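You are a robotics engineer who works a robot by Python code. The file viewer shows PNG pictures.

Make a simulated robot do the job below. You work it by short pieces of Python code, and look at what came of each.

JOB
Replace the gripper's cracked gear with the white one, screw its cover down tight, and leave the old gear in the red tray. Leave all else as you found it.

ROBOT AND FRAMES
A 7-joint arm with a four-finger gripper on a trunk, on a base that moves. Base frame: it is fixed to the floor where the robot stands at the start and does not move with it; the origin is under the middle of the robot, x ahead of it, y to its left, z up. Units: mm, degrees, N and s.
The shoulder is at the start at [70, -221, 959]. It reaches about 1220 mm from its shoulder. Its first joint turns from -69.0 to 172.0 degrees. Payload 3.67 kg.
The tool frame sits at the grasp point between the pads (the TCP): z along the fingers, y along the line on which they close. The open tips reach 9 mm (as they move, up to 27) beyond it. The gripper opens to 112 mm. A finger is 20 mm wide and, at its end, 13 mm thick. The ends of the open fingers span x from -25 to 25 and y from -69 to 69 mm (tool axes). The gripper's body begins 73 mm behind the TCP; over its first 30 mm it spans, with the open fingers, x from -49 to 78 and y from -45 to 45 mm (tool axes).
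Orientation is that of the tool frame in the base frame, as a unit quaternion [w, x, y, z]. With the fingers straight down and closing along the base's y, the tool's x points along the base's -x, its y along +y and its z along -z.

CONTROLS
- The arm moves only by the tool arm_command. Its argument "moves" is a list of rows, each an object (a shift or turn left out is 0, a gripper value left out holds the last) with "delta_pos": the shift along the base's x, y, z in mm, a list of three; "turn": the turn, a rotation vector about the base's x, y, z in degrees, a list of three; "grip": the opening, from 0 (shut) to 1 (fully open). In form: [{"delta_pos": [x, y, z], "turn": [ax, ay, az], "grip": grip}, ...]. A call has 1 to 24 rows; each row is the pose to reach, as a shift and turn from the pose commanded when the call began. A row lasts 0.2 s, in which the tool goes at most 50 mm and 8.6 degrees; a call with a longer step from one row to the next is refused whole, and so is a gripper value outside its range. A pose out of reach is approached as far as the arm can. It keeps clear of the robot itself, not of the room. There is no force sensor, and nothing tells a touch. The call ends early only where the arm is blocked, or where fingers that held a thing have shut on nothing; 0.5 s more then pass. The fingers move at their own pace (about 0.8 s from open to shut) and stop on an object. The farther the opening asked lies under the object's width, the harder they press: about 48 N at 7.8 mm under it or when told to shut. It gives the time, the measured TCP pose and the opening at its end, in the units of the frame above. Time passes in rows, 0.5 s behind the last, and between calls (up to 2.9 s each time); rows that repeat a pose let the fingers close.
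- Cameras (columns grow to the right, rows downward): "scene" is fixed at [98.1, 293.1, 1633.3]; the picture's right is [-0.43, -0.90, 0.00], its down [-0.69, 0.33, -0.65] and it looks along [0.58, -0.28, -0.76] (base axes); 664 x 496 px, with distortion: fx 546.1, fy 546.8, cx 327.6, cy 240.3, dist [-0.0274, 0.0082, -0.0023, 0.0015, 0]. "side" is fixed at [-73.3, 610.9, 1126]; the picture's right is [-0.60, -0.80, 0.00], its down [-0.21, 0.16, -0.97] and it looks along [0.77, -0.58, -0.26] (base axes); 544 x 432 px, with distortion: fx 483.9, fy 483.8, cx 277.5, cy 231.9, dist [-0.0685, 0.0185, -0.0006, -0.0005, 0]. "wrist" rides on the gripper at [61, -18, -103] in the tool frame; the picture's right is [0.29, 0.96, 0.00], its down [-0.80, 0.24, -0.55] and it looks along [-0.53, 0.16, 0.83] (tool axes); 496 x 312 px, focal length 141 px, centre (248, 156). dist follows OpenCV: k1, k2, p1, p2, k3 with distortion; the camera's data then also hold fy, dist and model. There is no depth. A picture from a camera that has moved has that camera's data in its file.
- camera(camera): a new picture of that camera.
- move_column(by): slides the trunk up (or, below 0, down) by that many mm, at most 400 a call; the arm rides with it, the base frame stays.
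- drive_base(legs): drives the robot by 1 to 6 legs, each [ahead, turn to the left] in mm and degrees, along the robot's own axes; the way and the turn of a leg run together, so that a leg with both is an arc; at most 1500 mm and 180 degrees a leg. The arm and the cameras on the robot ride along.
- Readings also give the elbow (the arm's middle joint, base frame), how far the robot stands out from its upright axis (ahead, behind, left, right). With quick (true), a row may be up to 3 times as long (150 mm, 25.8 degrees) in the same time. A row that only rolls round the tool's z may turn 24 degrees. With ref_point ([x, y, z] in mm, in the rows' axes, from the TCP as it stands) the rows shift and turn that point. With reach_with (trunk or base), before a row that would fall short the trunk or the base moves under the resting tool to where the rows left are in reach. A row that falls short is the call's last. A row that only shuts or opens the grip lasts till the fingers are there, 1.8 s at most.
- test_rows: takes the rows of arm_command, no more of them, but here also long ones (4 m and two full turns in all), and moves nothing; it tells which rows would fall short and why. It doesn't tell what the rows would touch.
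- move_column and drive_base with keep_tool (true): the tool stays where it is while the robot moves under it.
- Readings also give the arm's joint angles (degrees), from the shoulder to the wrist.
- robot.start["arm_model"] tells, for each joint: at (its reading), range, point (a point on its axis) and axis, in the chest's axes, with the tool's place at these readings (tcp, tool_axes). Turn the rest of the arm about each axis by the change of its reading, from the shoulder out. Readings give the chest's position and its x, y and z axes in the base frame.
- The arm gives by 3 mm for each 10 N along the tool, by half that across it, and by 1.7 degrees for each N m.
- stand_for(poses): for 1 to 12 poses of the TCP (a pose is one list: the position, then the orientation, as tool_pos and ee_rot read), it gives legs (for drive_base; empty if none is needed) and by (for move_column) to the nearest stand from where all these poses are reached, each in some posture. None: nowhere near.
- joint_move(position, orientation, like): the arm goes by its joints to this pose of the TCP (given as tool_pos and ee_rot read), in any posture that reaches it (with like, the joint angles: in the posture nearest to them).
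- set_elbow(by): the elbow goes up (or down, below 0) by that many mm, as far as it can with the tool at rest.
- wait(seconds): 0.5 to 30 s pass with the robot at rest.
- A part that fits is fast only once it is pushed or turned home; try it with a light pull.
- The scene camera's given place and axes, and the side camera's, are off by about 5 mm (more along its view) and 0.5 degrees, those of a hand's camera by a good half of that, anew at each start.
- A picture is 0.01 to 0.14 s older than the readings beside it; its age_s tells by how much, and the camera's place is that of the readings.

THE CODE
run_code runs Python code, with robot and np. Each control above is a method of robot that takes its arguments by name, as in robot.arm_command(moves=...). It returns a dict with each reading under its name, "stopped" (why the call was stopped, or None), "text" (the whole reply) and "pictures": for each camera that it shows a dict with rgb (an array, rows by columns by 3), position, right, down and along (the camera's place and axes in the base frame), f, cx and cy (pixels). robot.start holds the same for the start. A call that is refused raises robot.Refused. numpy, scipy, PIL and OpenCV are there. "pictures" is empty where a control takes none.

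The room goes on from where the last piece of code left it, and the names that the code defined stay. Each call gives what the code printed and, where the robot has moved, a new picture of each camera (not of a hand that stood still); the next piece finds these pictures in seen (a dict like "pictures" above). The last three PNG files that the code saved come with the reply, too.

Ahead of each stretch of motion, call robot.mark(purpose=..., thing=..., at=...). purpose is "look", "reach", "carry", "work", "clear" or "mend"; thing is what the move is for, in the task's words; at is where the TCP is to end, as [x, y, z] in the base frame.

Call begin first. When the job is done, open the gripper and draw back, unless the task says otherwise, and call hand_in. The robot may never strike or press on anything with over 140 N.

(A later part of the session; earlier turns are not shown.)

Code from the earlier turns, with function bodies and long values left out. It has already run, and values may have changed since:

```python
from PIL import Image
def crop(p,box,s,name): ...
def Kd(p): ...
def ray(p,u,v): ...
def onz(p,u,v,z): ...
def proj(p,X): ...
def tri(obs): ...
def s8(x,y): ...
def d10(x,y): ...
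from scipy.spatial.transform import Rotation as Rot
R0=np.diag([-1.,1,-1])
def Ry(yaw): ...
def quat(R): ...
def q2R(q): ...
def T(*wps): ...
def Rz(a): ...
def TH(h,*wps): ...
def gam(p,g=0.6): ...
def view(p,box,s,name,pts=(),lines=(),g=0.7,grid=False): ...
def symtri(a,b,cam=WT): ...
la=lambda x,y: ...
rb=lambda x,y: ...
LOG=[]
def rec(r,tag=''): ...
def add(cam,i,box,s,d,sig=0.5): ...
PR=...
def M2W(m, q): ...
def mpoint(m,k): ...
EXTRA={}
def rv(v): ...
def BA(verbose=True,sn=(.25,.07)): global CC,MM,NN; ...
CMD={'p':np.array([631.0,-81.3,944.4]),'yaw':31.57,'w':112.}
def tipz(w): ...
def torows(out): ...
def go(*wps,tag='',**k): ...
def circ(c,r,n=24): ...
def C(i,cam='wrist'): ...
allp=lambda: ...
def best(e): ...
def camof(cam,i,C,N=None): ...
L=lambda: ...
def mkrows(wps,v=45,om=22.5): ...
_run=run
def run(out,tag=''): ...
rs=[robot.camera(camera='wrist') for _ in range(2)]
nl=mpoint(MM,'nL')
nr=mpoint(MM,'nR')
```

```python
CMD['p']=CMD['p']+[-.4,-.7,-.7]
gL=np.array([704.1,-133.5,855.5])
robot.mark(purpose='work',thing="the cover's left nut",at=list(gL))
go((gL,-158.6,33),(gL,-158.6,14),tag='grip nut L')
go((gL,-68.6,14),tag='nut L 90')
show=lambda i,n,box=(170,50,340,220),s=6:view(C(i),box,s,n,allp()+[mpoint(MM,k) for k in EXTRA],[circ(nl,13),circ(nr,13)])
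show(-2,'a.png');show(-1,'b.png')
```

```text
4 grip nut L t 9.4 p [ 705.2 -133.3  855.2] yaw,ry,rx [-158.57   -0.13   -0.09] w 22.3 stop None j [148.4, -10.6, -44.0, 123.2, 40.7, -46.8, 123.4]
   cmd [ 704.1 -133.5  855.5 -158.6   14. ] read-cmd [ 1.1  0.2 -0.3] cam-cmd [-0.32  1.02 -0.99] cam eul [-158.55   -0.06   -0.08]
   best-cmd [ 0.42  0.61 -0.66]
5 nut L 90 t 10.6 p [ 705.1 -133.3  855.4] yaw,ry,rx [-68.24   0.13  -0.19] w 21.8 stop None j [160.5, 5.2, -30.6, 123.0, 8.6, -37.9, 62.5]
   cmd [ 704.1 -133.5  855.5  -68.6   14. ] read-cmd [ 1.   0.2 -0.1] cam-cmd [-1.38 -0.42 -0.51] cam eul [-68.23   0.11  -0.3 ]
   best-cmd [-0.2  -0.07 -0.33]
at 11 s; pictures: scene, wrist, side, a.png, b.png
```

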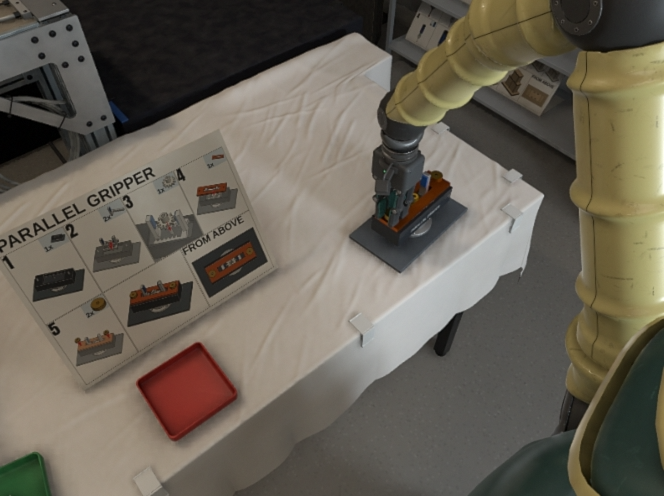

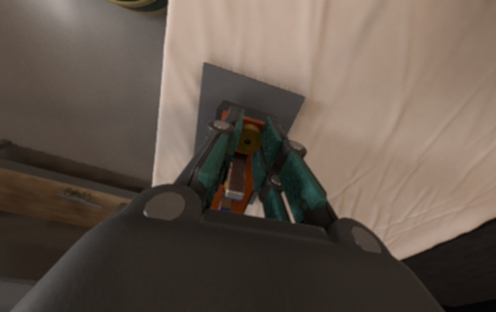

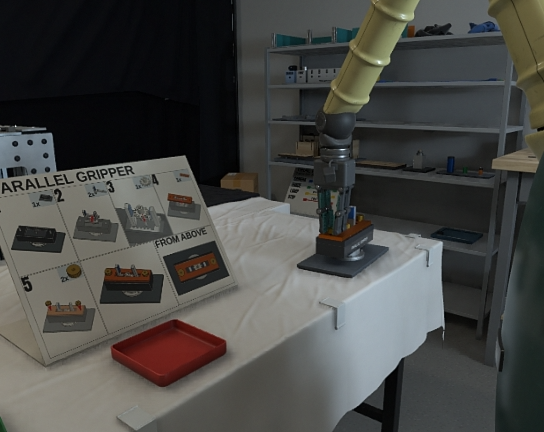

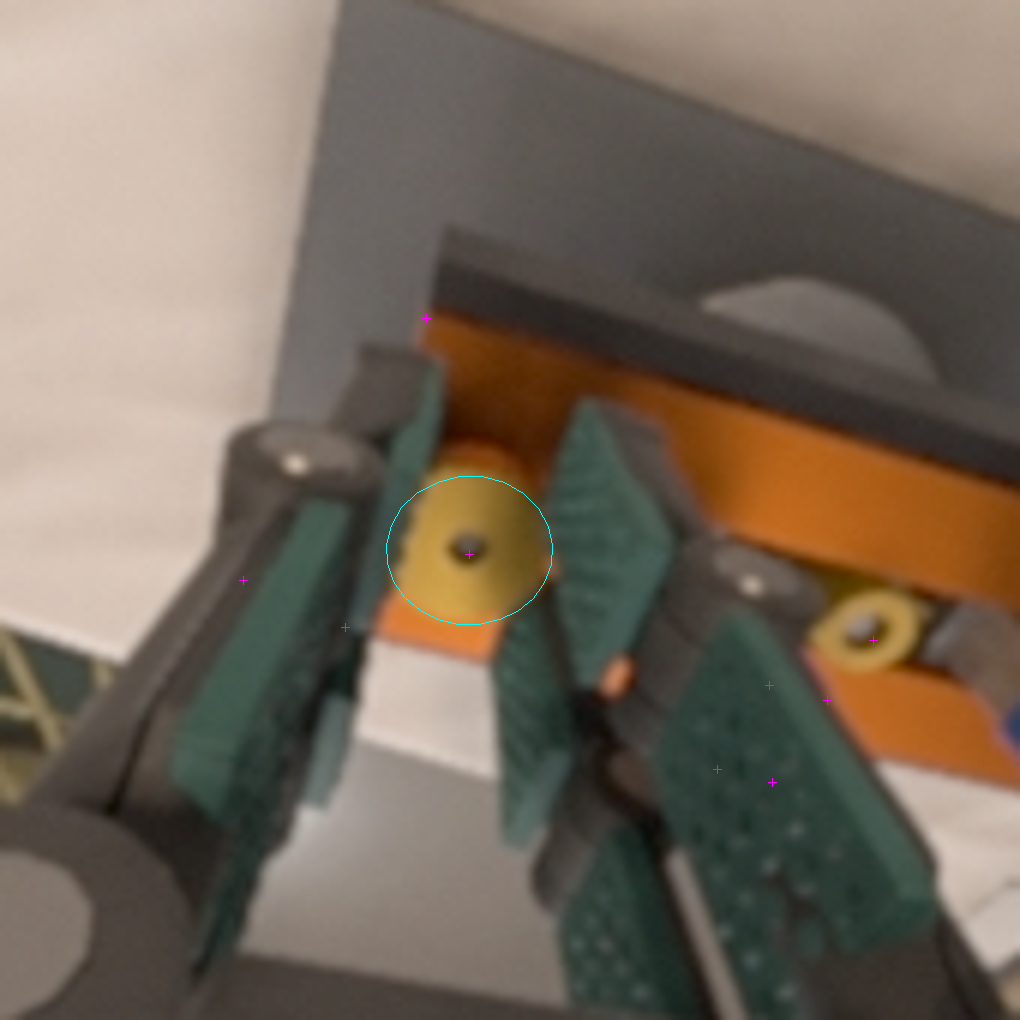

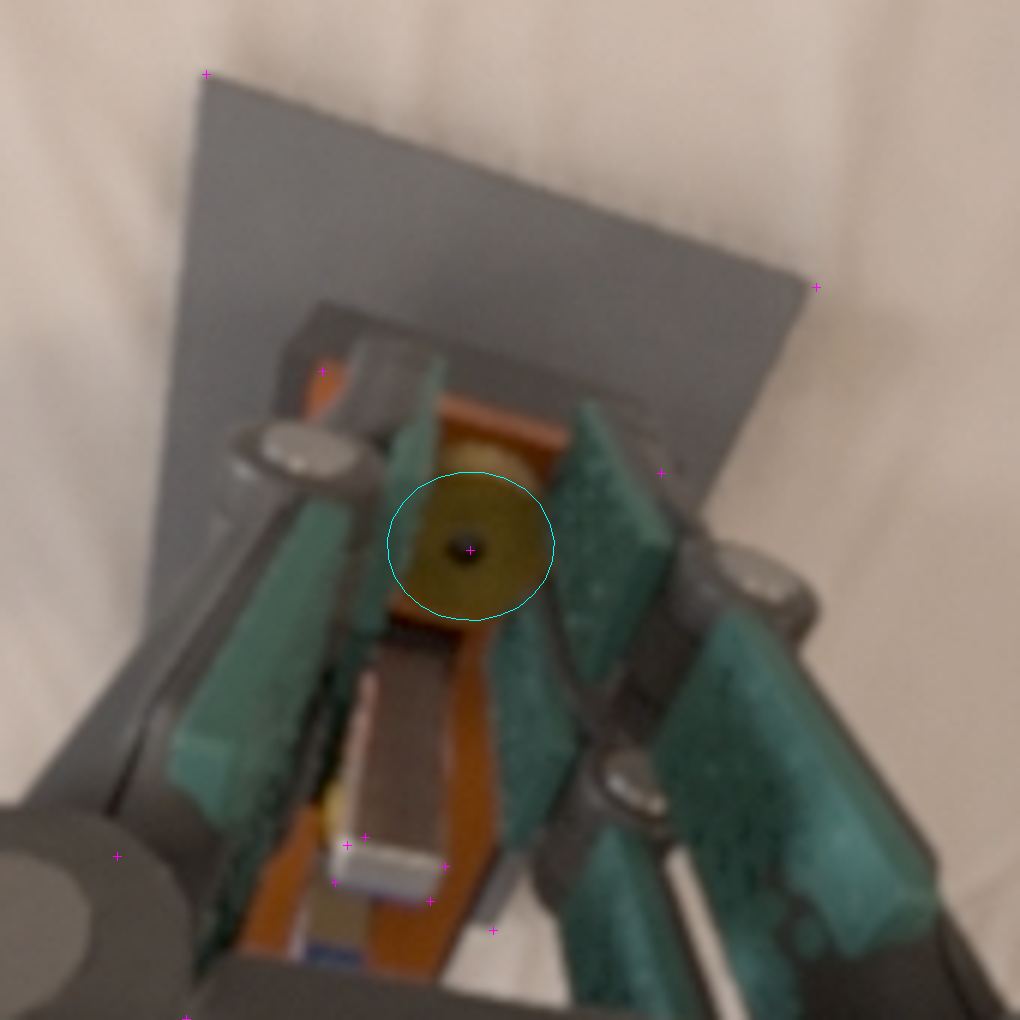

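```python
def test(*wps):
    return robot.test_rows(moves=torows([np.r_[w[0],w[1],w[2]] for w in wps]))['text']
go((gL+[0,0,1.5],-60.6,14),(gL+[0,0,1.5],103.4,14),(gL+[0,0,5],111.4,14),tag='nut L 270')
show(-1,'a.png')
print(test((gL,201.4,14)))
```

```text
6 nut L 270 t 13.0 p [ 703.9 -132.9  856.2] yaw,ry,rx [111.6    0.09   0.06] w 21.8 stop None j [169.2, 22.9, -20.5, 123.1, -26.3, -41.1, -85.1]
   cmd [ 704.1 -133.5  860.5  111.4   14. ] read-cmd [-0.2  0.6 -4.3] cam-cmd [ 0.3   1.85 -3.93] cam eul [111.72   0.17   0.07]
   best-cmd [ 0.12  1.24 -4.13]
every row is in reach
at 13 s; pictures: scene, wrist, side, a.png
```

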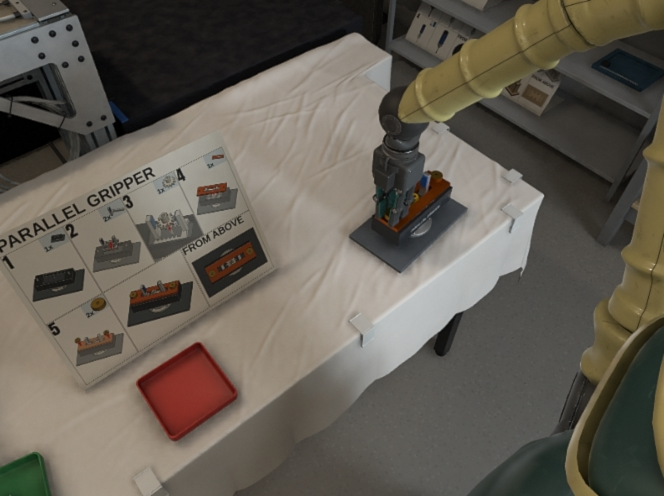

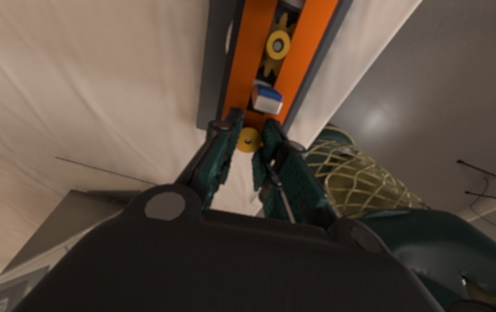

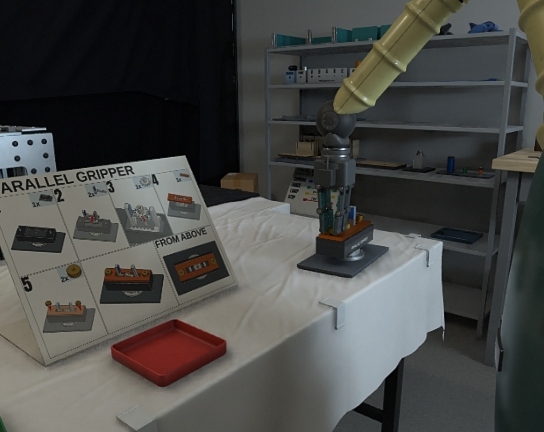

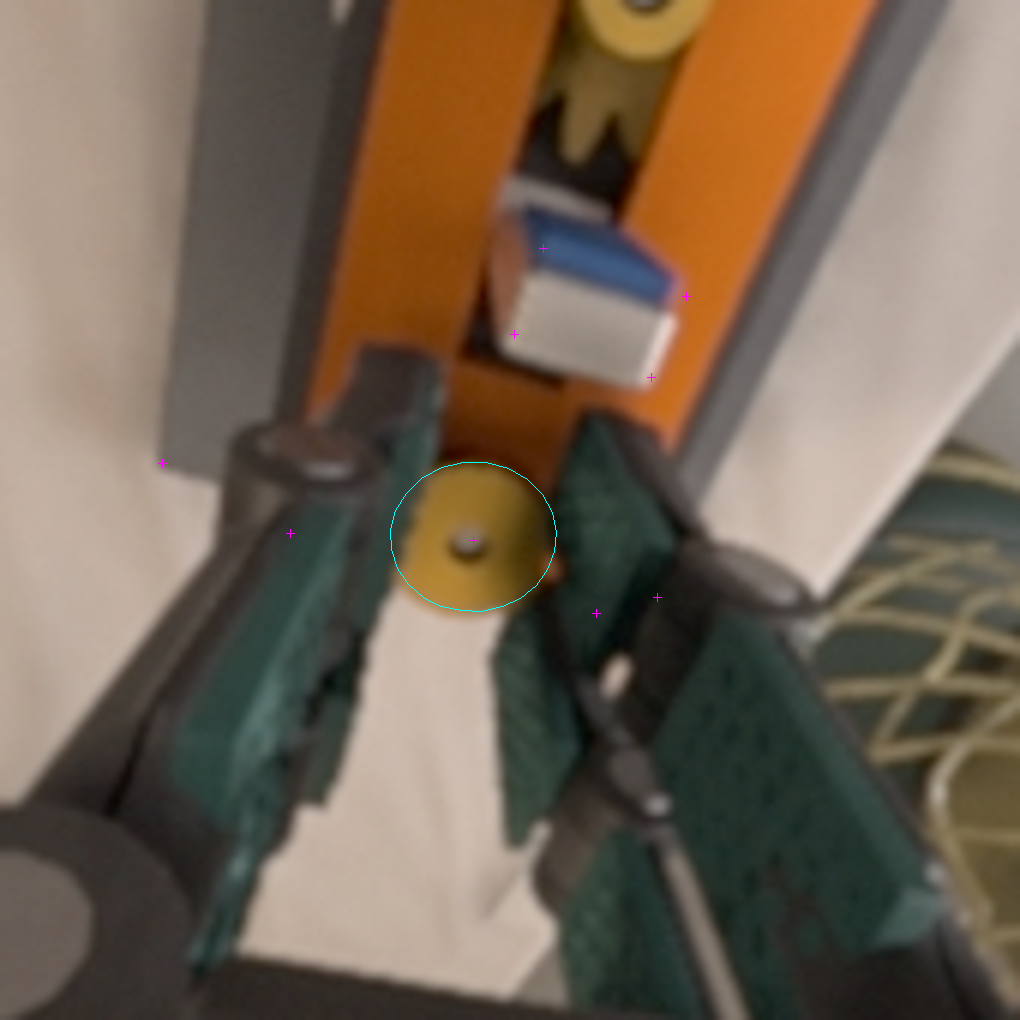

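```python
go((gL+[0,0,3],119.4,14),(gL+[0,0,3],193.4,14),(gL+[0,0,5],201.4,14),tag='nut L 360')
show(-1,'a.png')
view(C(6),(235,0,315,125),10,'b.png',allp()+[mpoint(MM,k) for k in EXTRA])
```

```text
7 nut L 360 t 14.5 p [ 704.  -132.9  856.5] yaw,ry,rx [-159.38    0.2    -0.15] w 21.8 stop None j [169.4, 23.7, -20.0, 123.0, -27.7, -41.8, -172.7]
   cmd [ 704.1 -133.5  860.5  201.4   14. ] read-cmd [-0.1  0.6 -4. ] cam-cmd [ 0.03  0.39 -4.49] cam eul [-159.41    0.32   -0.18]
   best-cmd [ 0.02  0.5  -4.28]
at 15 s; pictures: scene, wrist, side, a.png, b.png
```

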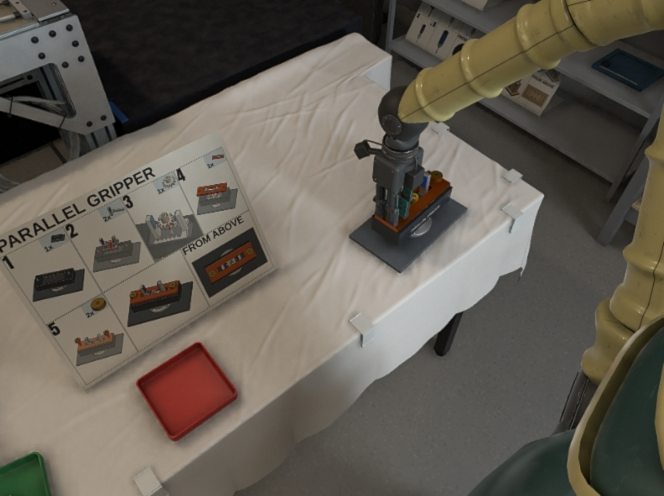

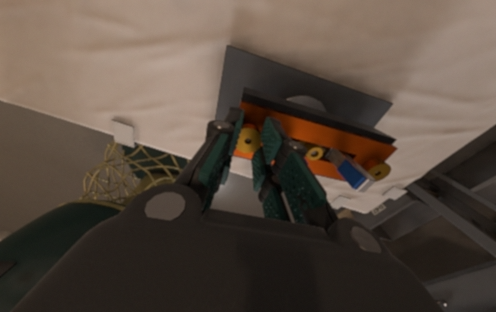

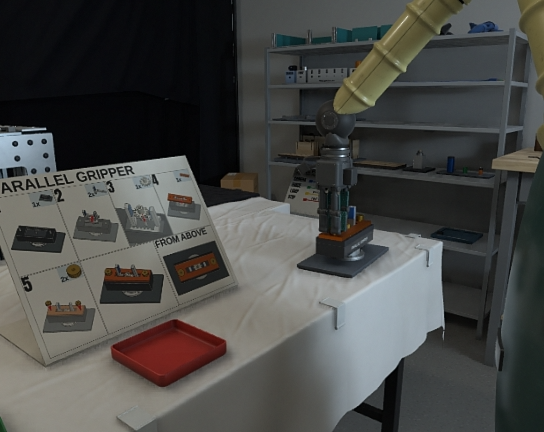

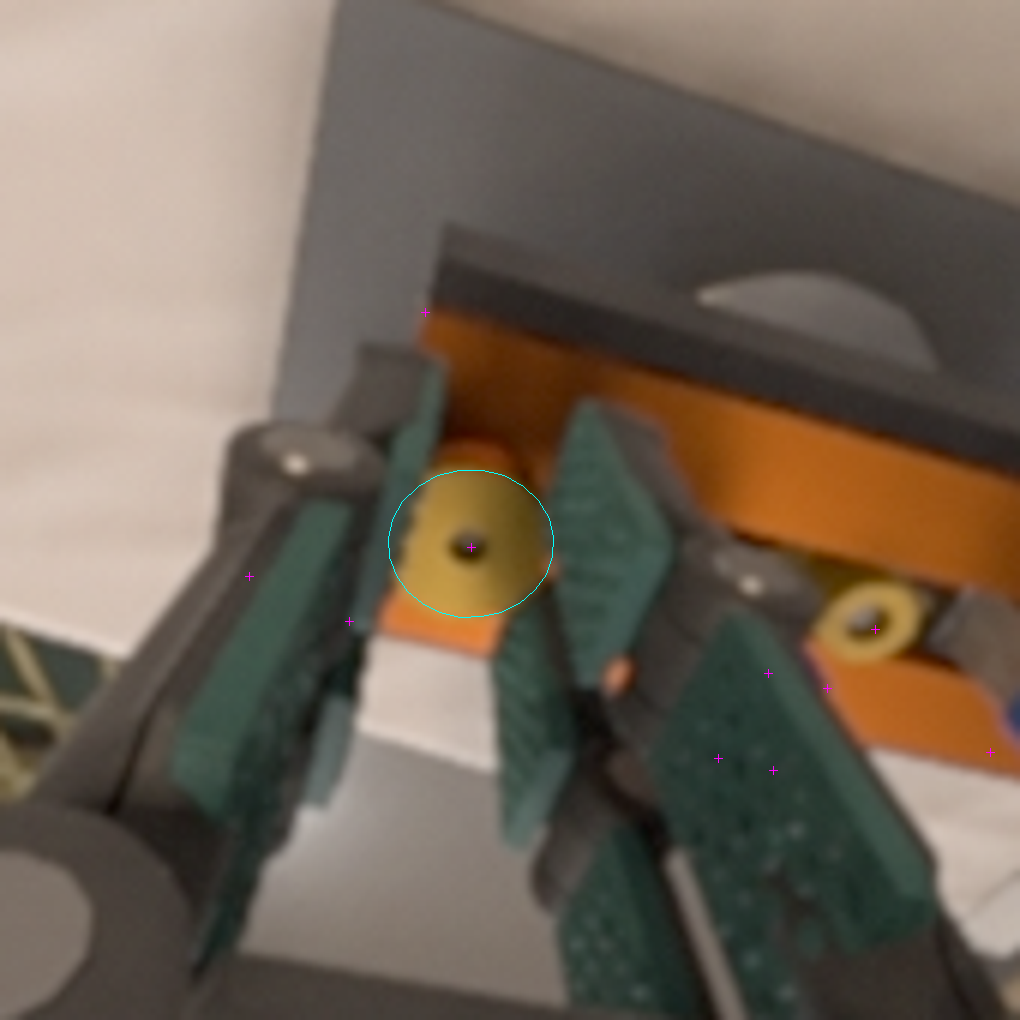

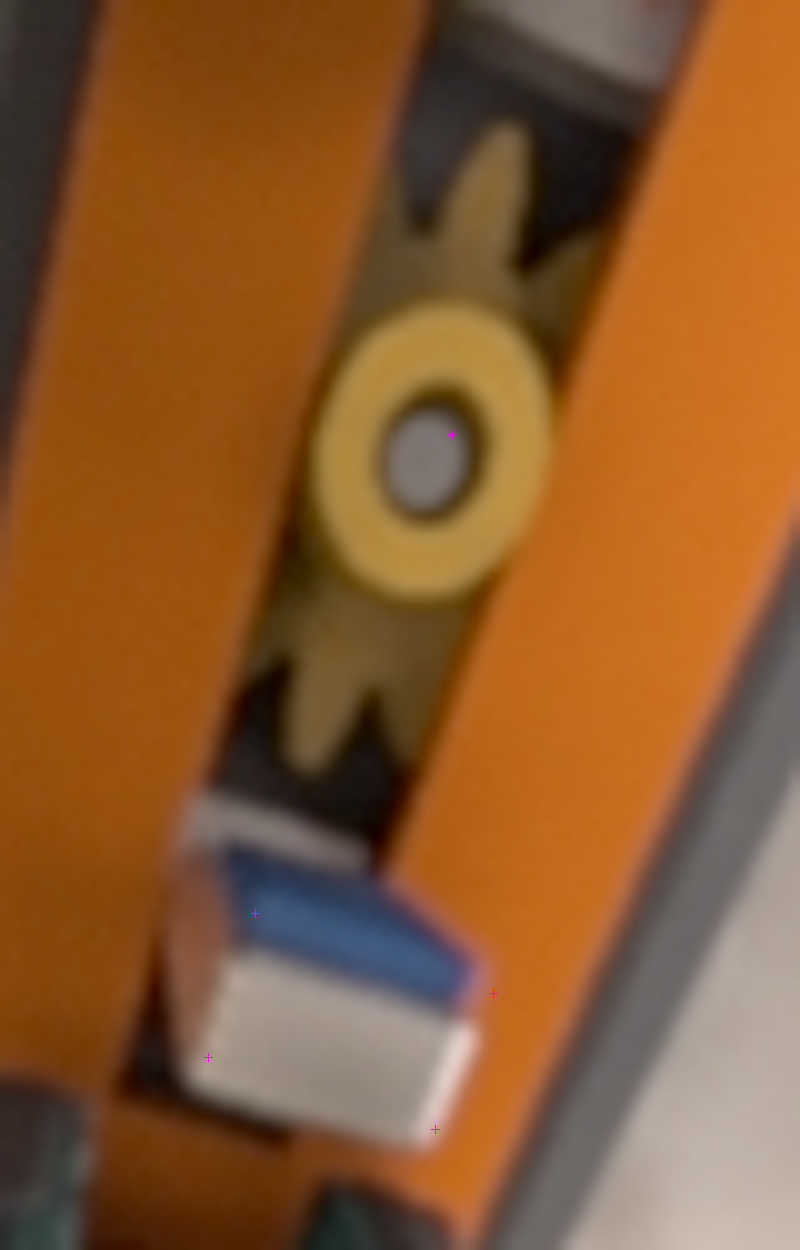

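```python
Z=lambda z:np.array([0,0,float(z)])
def rewind(g,yaw_to,w=33,up=43):
    y0=CMD['yaw'];s=np.sign(yaw_to-y0);top=np.r_[g[:2],855.5+up]
    return mkrows([(CMD['p'].copy(),y0,w),(top-Z(10),y0+s*2,w),(top,y0+s*10,w),(top,yaw_to-s*14,w),(top-Z(4),yaw_to-s*5.6,w),((top+g)/2,yaw_to,w),(g+Z(4),yaw_to,w),(g,yaw_to,w)],om=24.01)
print(test((gL+Z(43),100,33),(gL+Z(43),0,33),(gL+Z(43),-100,33),(gL+Z(43),-158.6,33)))
rows=rewind(gL+Z(1.2),-158.6);print(len(rows),np.diff([q[3] for q in rows]))
```

```text
every row is in reach
21 [ -2.   -8.  -24.  -24.  -24.  -24.  -24.  -24.  -24.  -24.  -24.  -24.  -24.  -24.  -24.  -24.   -8.4  -5.6   0.    0. ]
at 15 s; pictures: scene, wrist, side
```

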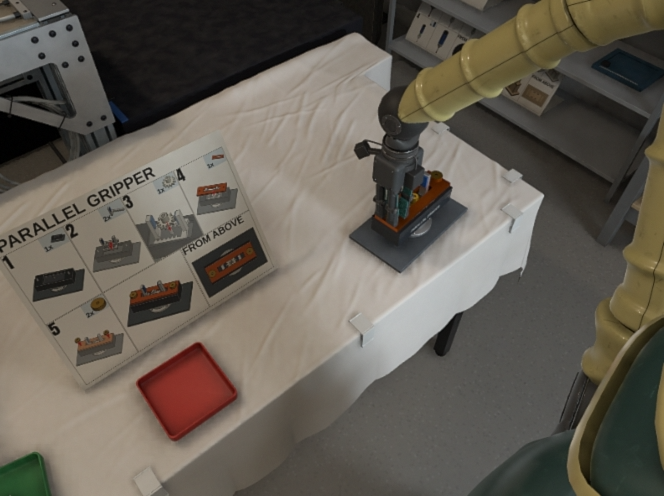

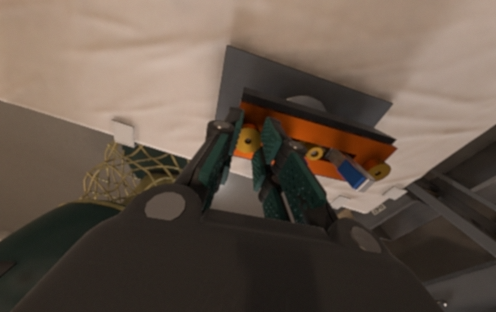

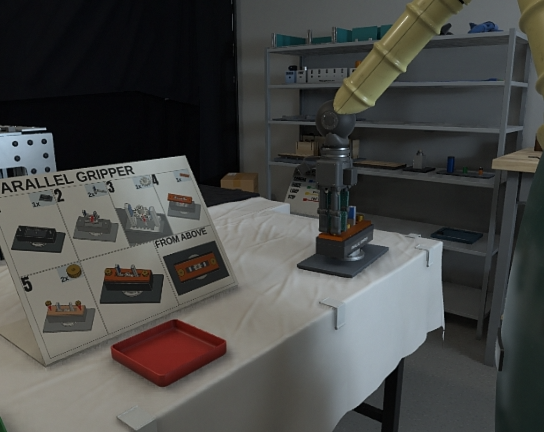

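```python
def rewind(g,yaw_to,w=33,up=44):
    y0=CMD['yaw'];s=np.sign(yaw_to-y0);top=np.r_[g[:2],855.5+up]
    return mkrows([(CMD['p'].copy(),y0,w),(top-Z(8),y0+s*3,w),(top,y0+s*11,w),(top,yaw_to-s*14,w),(top-Z(4),yaw_to-s*5.6,w),((top+g)/2,yaw_to,w),(g+Z(4),yaw_to,w),(g,yaw_to,w)],om=23.95)
e=run(rewind(gL+Z(1.2),-158.6),'rewound')
assert np.linalg.norm(e['p']-e['cmd'][:3])<2
go((gL+Z(1.2),-158.6,14),(gL+Z(3),-150.6,14),(gL+Z(3),-76.6,14),(gL+Z(6),-68.6,14),tag='nut L 450')
for k in range(3):
    e=LOG[-1]
    if e['p'][2]-e['cmd'][2]>-1.5: break
    y=CMD['yaw'];p=CMD['p']+Z(.35)
    go((CMD['p'].copy(),y+82,14),(p,y+90,14),tag='nut L %d'%(540+90*k))
show(-1,'a.png')
```

```text
8 rewound t 15.8 p [ 707.1 -132.1  863.5] yaw,ry,rx [-160.41    0.28   -0.4 ] w 32.6 stop None j [169.7, 23.3, -19.7, 122.4, -27.2, -42.8, -172.0]
   cmd [ 704.1 -133.5  856.7 -158.6   33. ] read-cmd [3.  1.4 6.8] cam-cmd [1.21 3.74 8.05] cam eul [-160.36    0.32   -0.41]
   best-cmd [2.11 2.59 7.42]
Traceback (most recent call last):
  File "code22", line 6, in <module>
    assert np.linalg.norm(e['p']-e['cmd'][:3])<2
           ^^^^^^^^^^^^^^^^^^^^^^^^^^^^^^^^^^^^^
AssertionError
at 16 s; pictures: scene, wrist, side
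```

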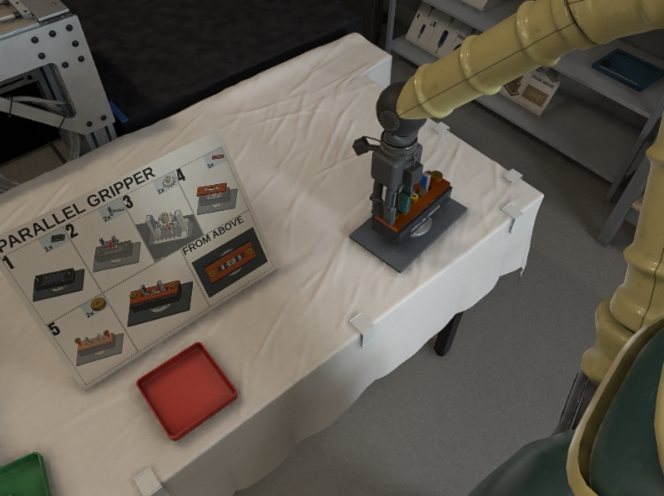

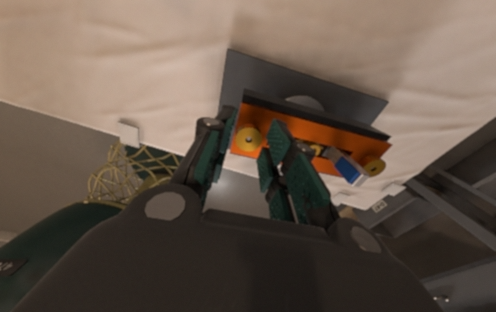

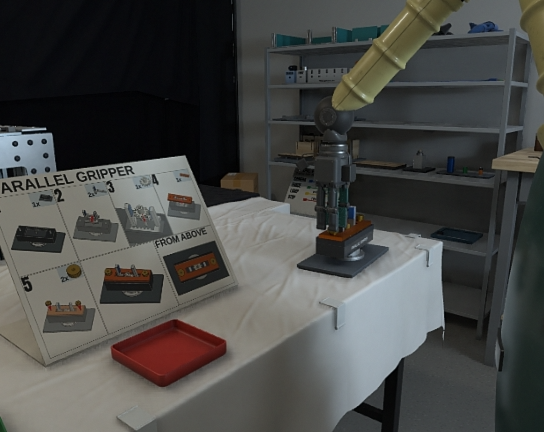

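```python
def tr(rows): return robot.test_rows(moves=rows)['text']
print(tr([{'delta_pos':[0,0,0]}]))
print(tr([{'delta_pos':[0,0,28],'turn':[0,0,-3]}]))
print(tr([{'delta_pos':[0,0,28],'turn':[0,0,-8]}]))
print(tr([{'delta_pos':[-2,-2,15],'turn':[0,0,-8]},{'delta_pos':[-2,-2,36],'turn':[0,0,-16]}]))
print([a for a in dir(robot) if not a.startswith('_')])
```

```text
every row is in reach
would fall short: row 1 (row 1: joint 1, 7 at its end (1 is at the shoulder); short by 24.0 mm and 2.0 degrees; another posture of the arm reaches the last pose; with reach_with the robot looks for a place from which the rows are in reach)
every row is in reach
every row is in reach
['Refused', 'start']
at 16 s; pictures: scene, wrist, side
```

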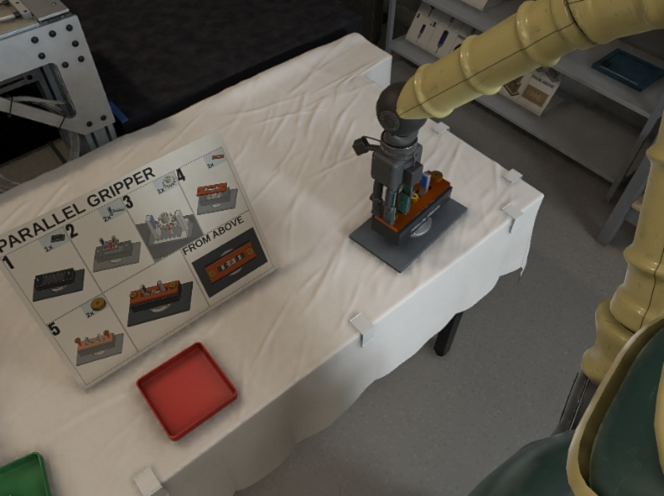

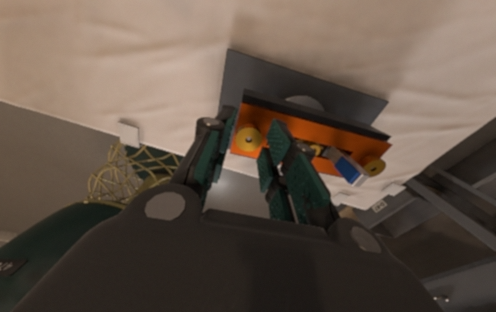

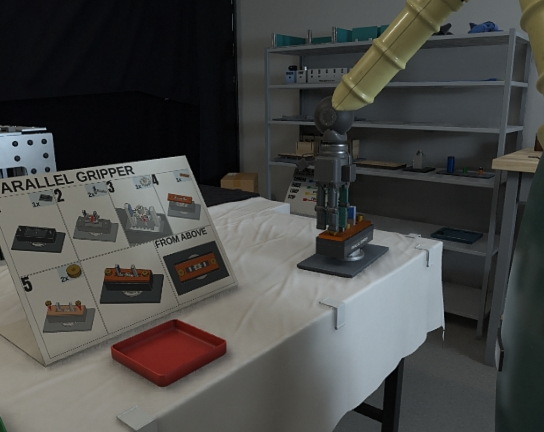

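```python
CMD['T']=np.eye(3)
def sync(e,yawhint):
    y=Rot.from_matrix(e['R']@R0.T).as_euler('zyx',degrees=True)[0]; y+=360*round((yawhint-y)/360)
    CMD.update(p=e['p'].copy(),yaw=y,T=e['R']@Ry(y).T)
def torows(out):
    Rc=CMD['T']@Rz(CMD['yaw'])
    return [{'delta_pos':[float(a) for a in q[:3]-CMD['p']],'turn':[float(a) for a in np.degrees(Rot.from_matrix(TT@Rz(q[3])@Rc.T).as_rotvec())],'grip':float(np.clip(q[4]/112,0,1))} for q in out]
TT=np.eye(3)
def run(out,tag=''):
    assert len(out)<=24,len(out)
    rows=torows(out);t=tr(rows);assert t.startswith('every row'),t
    r=robot.arm_command(moves=rows)
    q=out[-1];CMD.update(p=q[:3].copy(),yaw=float(q[3]),w=float(q[4]),T=TT.copy())
    pics=dict(r.get('pictures') or {})
    for c in ('wrist','scene','side'):
        if c not in pics: pics[c]=robot.camera(camera=c)['pictures'][c]
    e=dict(tag=tag,p=np.array(r['tool_pos'],float),R=q2R(r['ee_rot']),w=r['grip_width'],j=r['joint angles'],text=r['text'],cmd=q.copy(),**pics)
    e['bp'],e['bR']=best(e); e['p_read']=e['p']; e['p']=e['bp'];e['R']=e['bR'];LOG.append(e)
    e['dr']=np.degrees(Rot.from_matrix(e['R']@(TT@Ry(q[3])).T).as_rotvec())
    print(len(LOG)-1,tag,'t',r['clock'],'cmd',q,'| dp',e['p']-q[:3],'(read',e['p_read']-q[:3],') dr',e['dr'],'w',e['w'],'j',e['j'])
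    std=('clock','tool_pos','ee_rot','grip_width','joint','elbow','trunk','robot x','stands','chest')
    odd=[l for l in r['text'].split('\n') if l and not l.startswith(std)]
    if odd or r['stopped']:
        print(r['text']); raise RuntimeError('call ended oddly: %s %s'%(r['stopped'],odd))
    return e
def rewind(g,yaw_to,w=33,up=44,opening=True):
    y0=CMD['yaw'];s=np.sign(yaw_to-y0);top=np.r_[g[:2],855.5+up]
    wp=[(CMD['p'].copy(),y0,w)] if opening else []
    return mkrows(wp+[(top-Z(11),y0+s*8.3,w),(top,y0+s*16.6,w),(top,yaw_to-s*14,w),(top-Z(4),yaw_to-s*5.6,w),((top+g)/2,yaw_to,w),(g+Z(4),yaw_to,w),(g,yaw_to,w)],om=23.95)
sync(LOG[8],200)
e=run(rewind(gL+Z(1.2),-158.6,opening=False),'rewound')
show(-1,'a.png')
```

```text
Traceback (most recent call last):
  File "code24", line 32, in <module>
    e=run(rewind(gL+Z(1.2),-158.6,opening=False),'rewound')
  File "code24", line 12, in run
    rows=torows(out);t=tr(rows);assert t.startswith('every row'),t
                                       ~~~~~~~~~~~~^^^^^^^^^^^^^
AssertionError: would fall short: row 1, 9, 10, 11, 12, 13, 14, 15, 16, 17, 18, 19 (row 1: joint 1, 7 at its end (1 is at the shoulder); short by 10.0 mm and 3.0 degrees; another posture of the arm reaches the last pose; with reach_with the robot looks for a place from which the rows are in reach)
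at 16 s; pictures: scene, wrist, side
```

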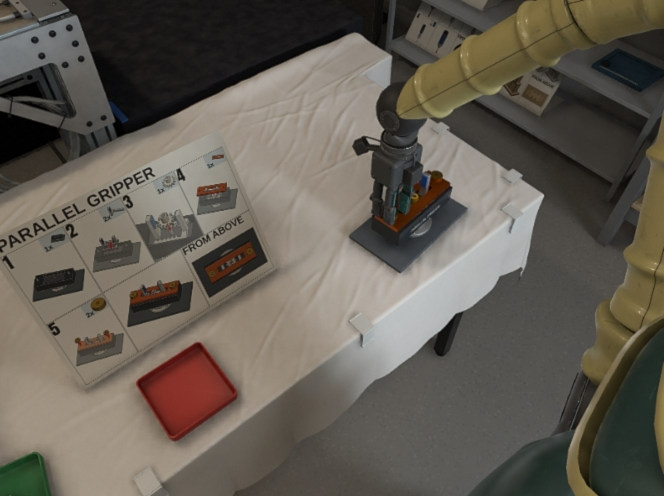

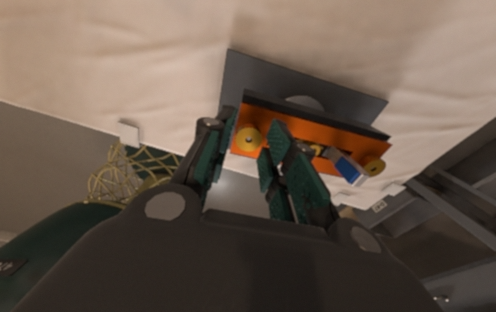

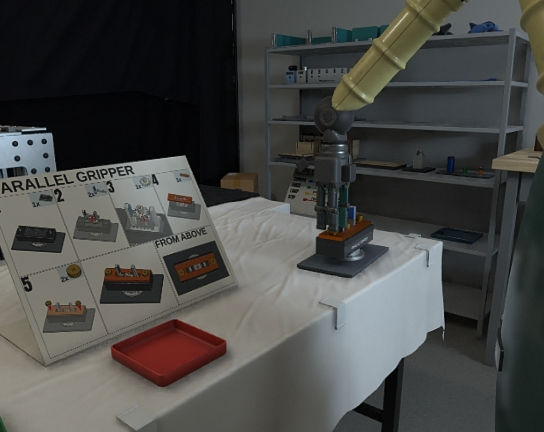

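```python
def torows(out):
    Rc=CMD['T']@Rz(CMD['yaw']);same=np.allclose(CMD['T'],TT)
    def turn(q):
        if same: return TT@[0,0,q[3]-CMD['yaw']]
        assert abs(q[3]-CMD['yaw'])<175
        return np.degrees(Rot.from_matrix(TT@Rz(q[3])@Rc.T).as_rotvec())
    return [{'delta_pos':[float(a) for a in q[:3]-CMD['p']],'turn':[float(a) for a in turn(q)],'grip':float(np.clip(q[4]/112,0,1))} for q in out]
y0=CMD['yaw'];top=gL+Z(44);g=gL+Z(1.2)
go((gL+Z(24),y0-8.3,33),(top,y0-16.6,33),(top,41.4,33),tag='winding')
go((top,-144.6,33),(top-Z(4),-153,33),((top+g)/2,-158.6,33),(g+Z(4),-158.6,33),(g,-158.6,33),om=23.9,tag='rewound')
show(-1,'a.png')
```

```text
9 winding t 18.0 cmd [ 704.1 -133.5  899.5   41.4   33. ] | dp [-0.07 -2.87 -0.61] (read [-0.3 -3.3 -0.2] ) dr [ 0.32  0.04 -0.17] w 32.6 j [150.0, -13.2, -47.1, 121.7, 39.3, -52.6, -76.2]
10 rewound t 21.1 cmd [ 704.1 -133.5  856.7 -158.6   33. ] | dp [-0.37 -1.19 -1.43] (read [-0.8 -1.8 -1.1] ) dr [-0.07 -0.24 -0.04] w 32.6 j [147.4, -11.7, -45.3, 123.3, 42.8, -47.8, 121.4]
at 21 s; pictures: scene, wrist, side, a.png
```

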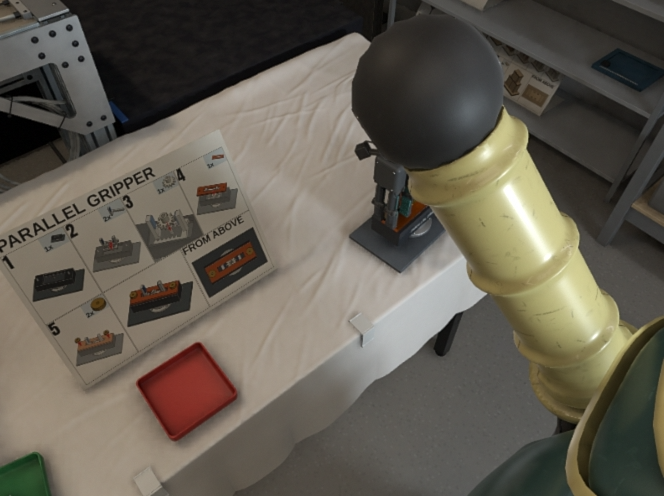

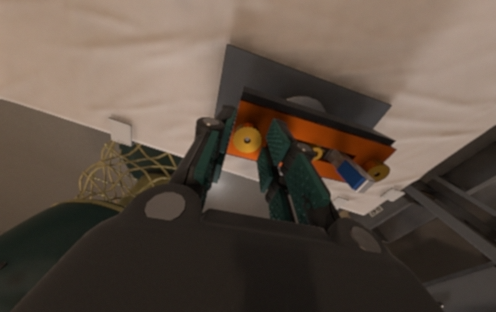

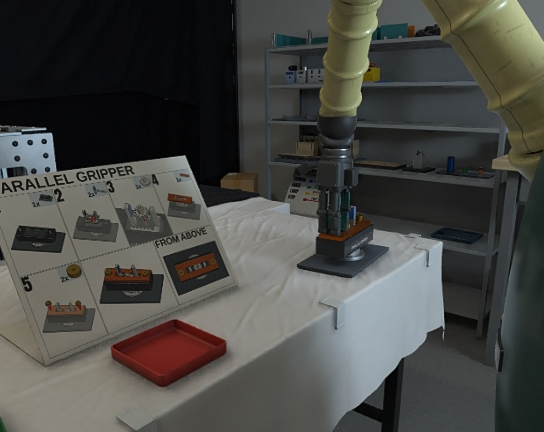

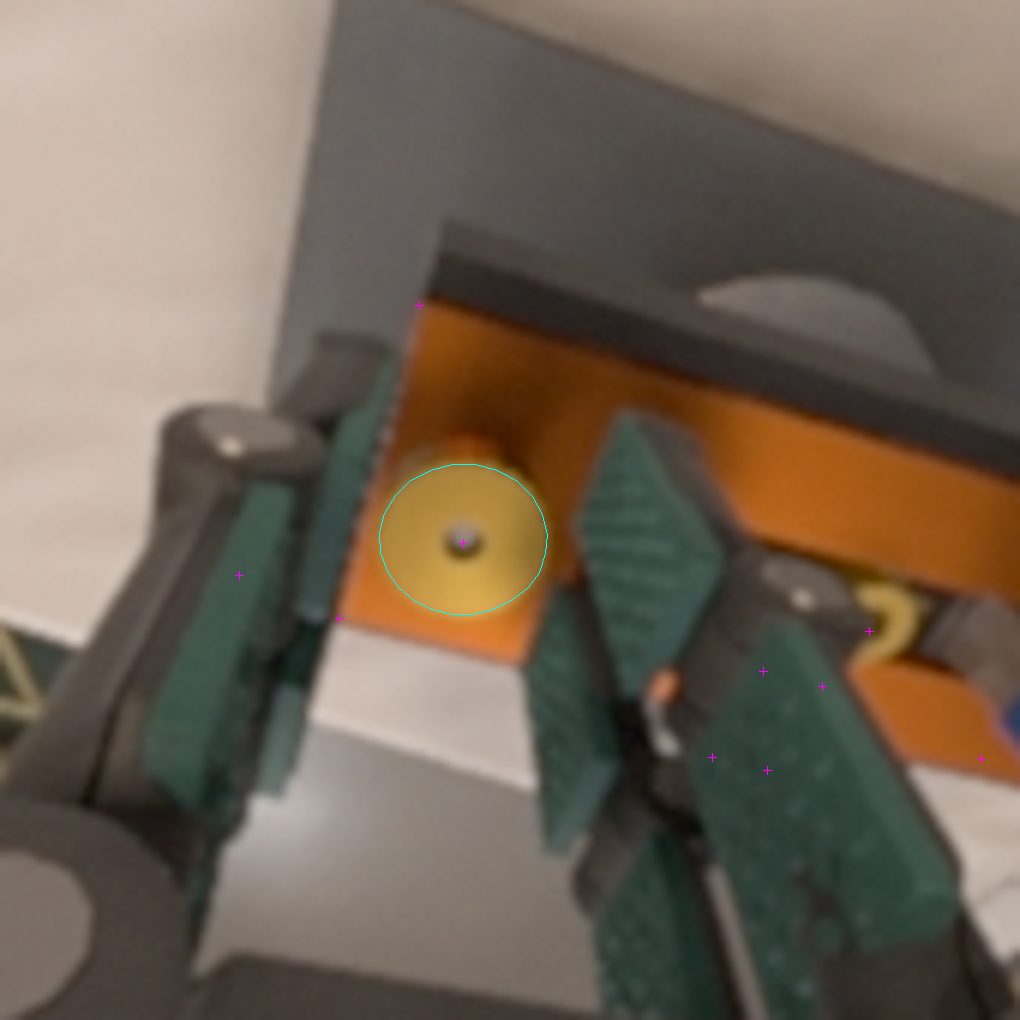

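```python
CMD['p']=CMD['p']+[-.5,-1.3,-1.0]
go((gL+Z(1.2),-158.6,30),(gL+Z(1.2),-158.6,14),(gL+Z(3),-150.6,14),(gL+Z(3),-76.6,14),(gL+Z(6),-68.6,14),tag='nut L 450')
for k in range(2):
    e=LOG[-1]
    if e['p'][2]-e['cmd'][2]>-2: break
    y=CMD['yaw'];p=CMD['p']+Z(.35)
    go((CMD['p'].copy(),y+82,14),(p,y+90,14),tag='nut L %d'%(540+90*k))
show(-1,'a.png')
```

```text
11 nut L 450 t 23.2 cmd [ 704.1 -133.5  861.5  -68.6   14. ] | dp [-0.56 -0.77 -4.58] (read [-0.1 -0.4 -4.2] ) dr [0.1  0.09 0.63] w 21.7 j [160.3, 4.7, -31.3, 123.0, 10.4, -38.2, 60.3]
12 nut L 540 t 24.7 cmd [ 704.1  -133.5   861.85   21.4    14.  ] | dp [ 0.03  0.16 -4.55] (read [-0.1  -0.3  -4.05] ) dr [-0.12  0.02  0.51] w 21.7 j [169.3, 22.7, -20.5, 123.1, -26.3, -41.3, 4.6]
13 nut L 630 t 26.2 cmd [ 704.1 -133.5  862.2  111.4   14. ] | dp [ 0.32  0.69 -4.73] (read [ 0.5  0.7 -4.2] ) dr [0.44 0.06 0.51] w 21.7 j [169.4, 22.6, -20.8, 123.0, -25.4, -41.2, -86.4]
at 26 s; pictures: scene, wrist, side, a.png
```

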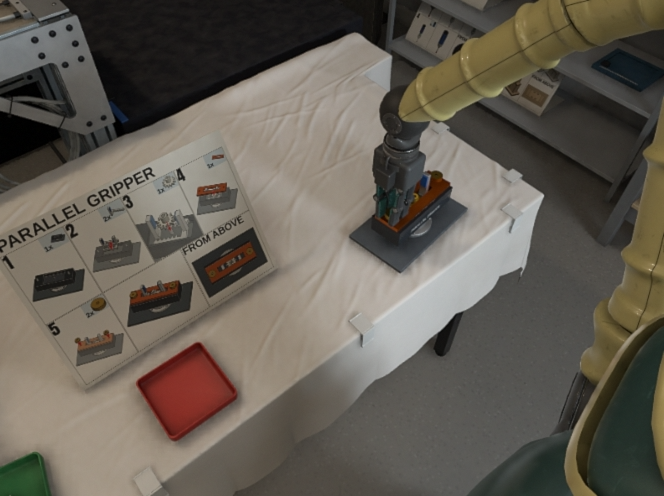

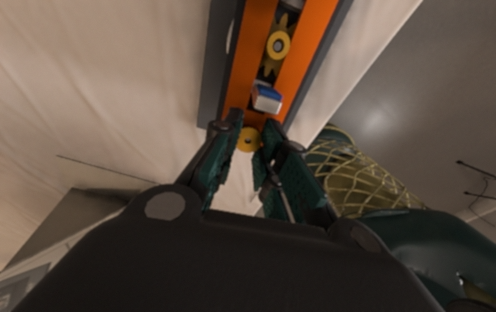

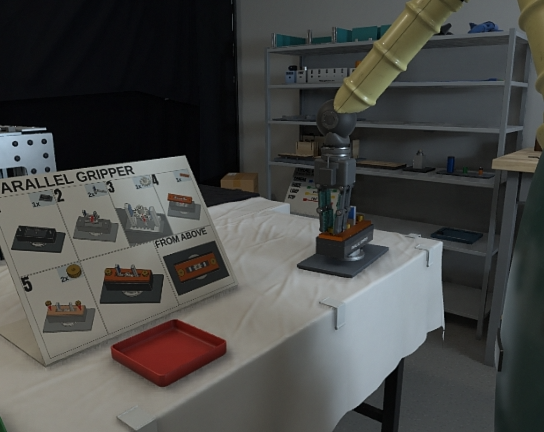

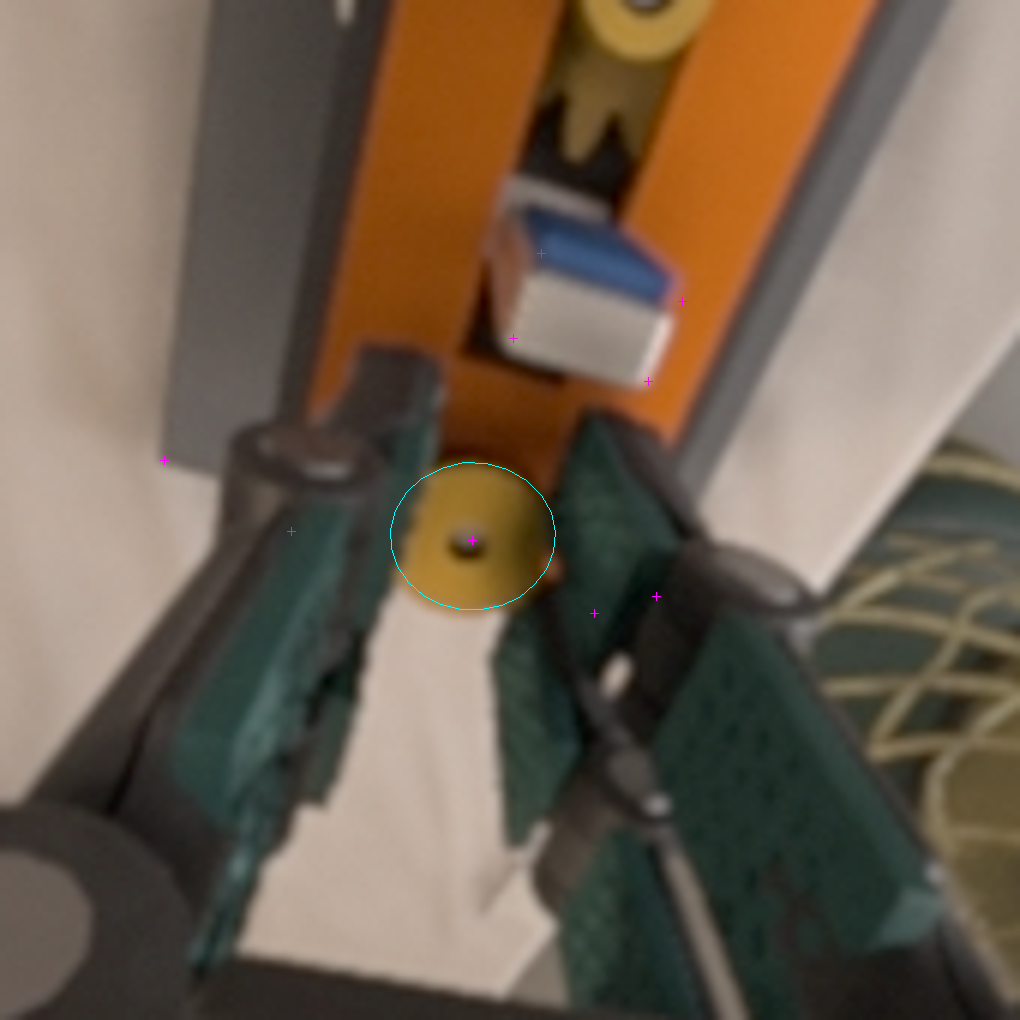

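```python
def strip(items,name,s,cols=None,g=.7):
    ims=[Image.fromarray(gam(p,g)).crop(b) for p,b in items];ims=[i.resize((int(i.width*s),int(i.height*s)),Image.BICUBIC) for i in ims]
    cols=cols or len(ims);w,h=ims[0].size;o=Image.new('RGB',(w*cols,h*-(-len(ims)//cols)))
    for k,i in enumerate(ims): o.paste(i,(k%cols*w,k//cols*h))
    o.save(name)
strip([(LOG[i]['wrist'],(232,120,264,156)) for i in (3,4,6,10,7,13)],'a.png',14,3)
strip([(LOG[i]['side'],(318,215,348,245)) for i in (0,4,6,10,7,13)],'b.png',14,3)
```

```text
at 26 s; pictures: a.png, b.png
```

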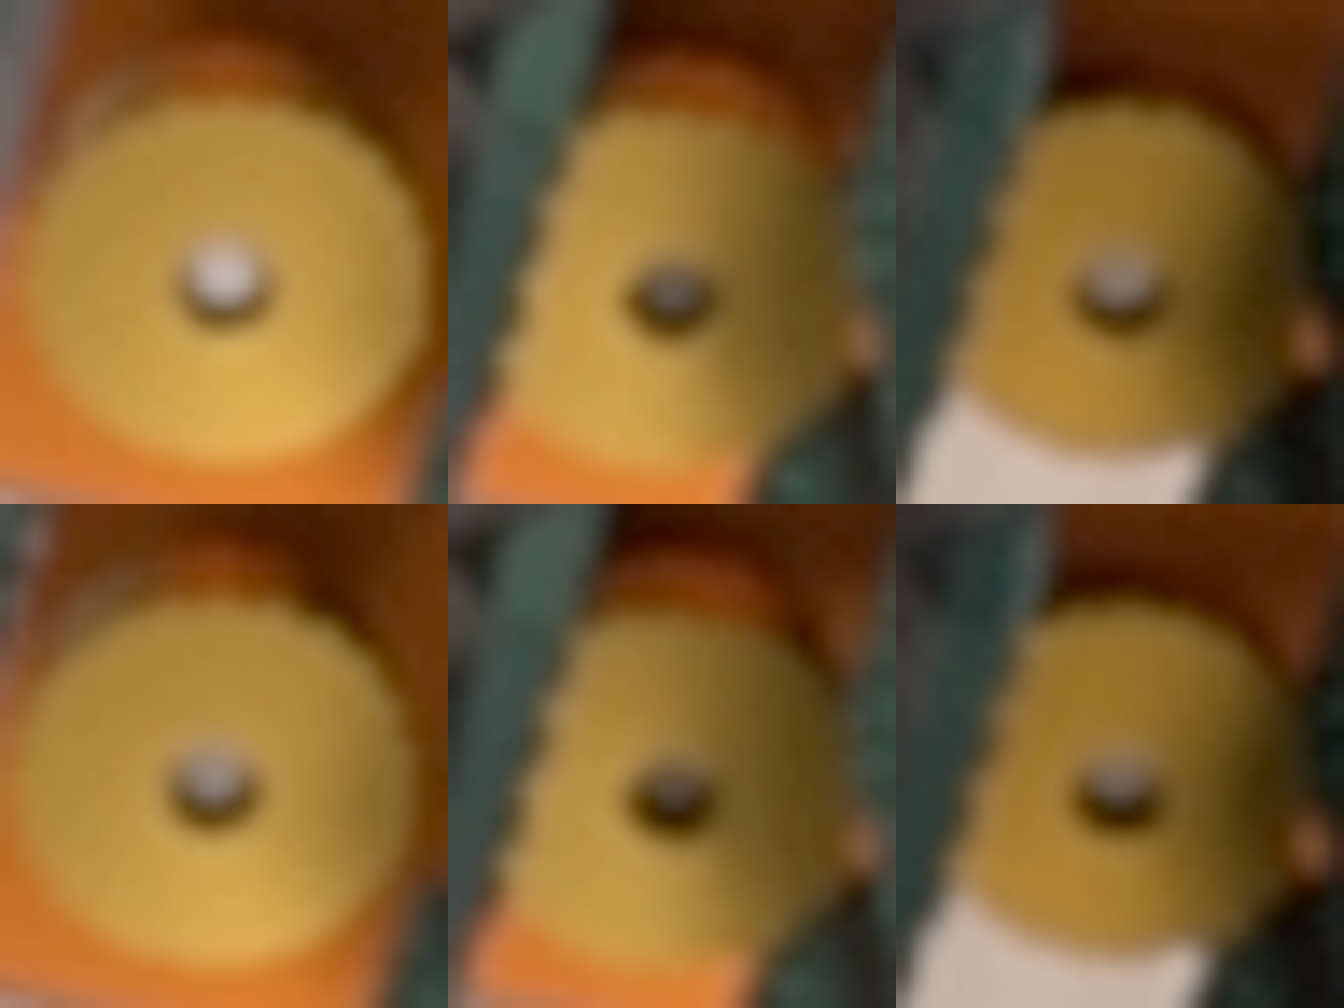

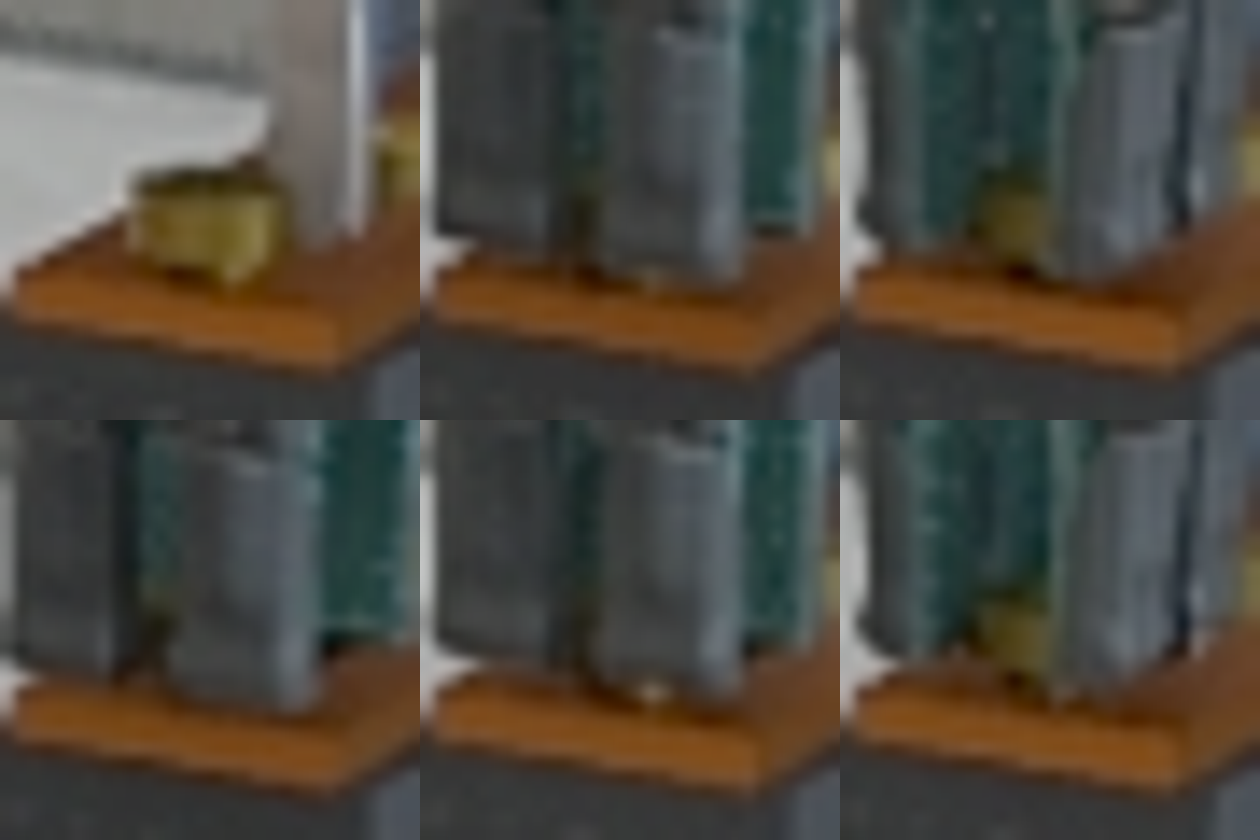

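```python
CMD['yaw']+=.4
e=go((CMD['p'].copy(),197,14),tag='nut L 716')
```

```text
14 nut L 716 t 27.3 cmd [ 704.1 -133.5  862.2  197.    14. ] | dp [ 0.08  0.87 -4.11] (read [ 0.5  0.7 -3.8] ) dr [ 0.23 -0.08  0.17] w 21.7 j [169.4, 22.5, -20.8, 123.1, -25.6, -40.9, -171.4]
at 27 s; pictures: scene, wrist, side
```

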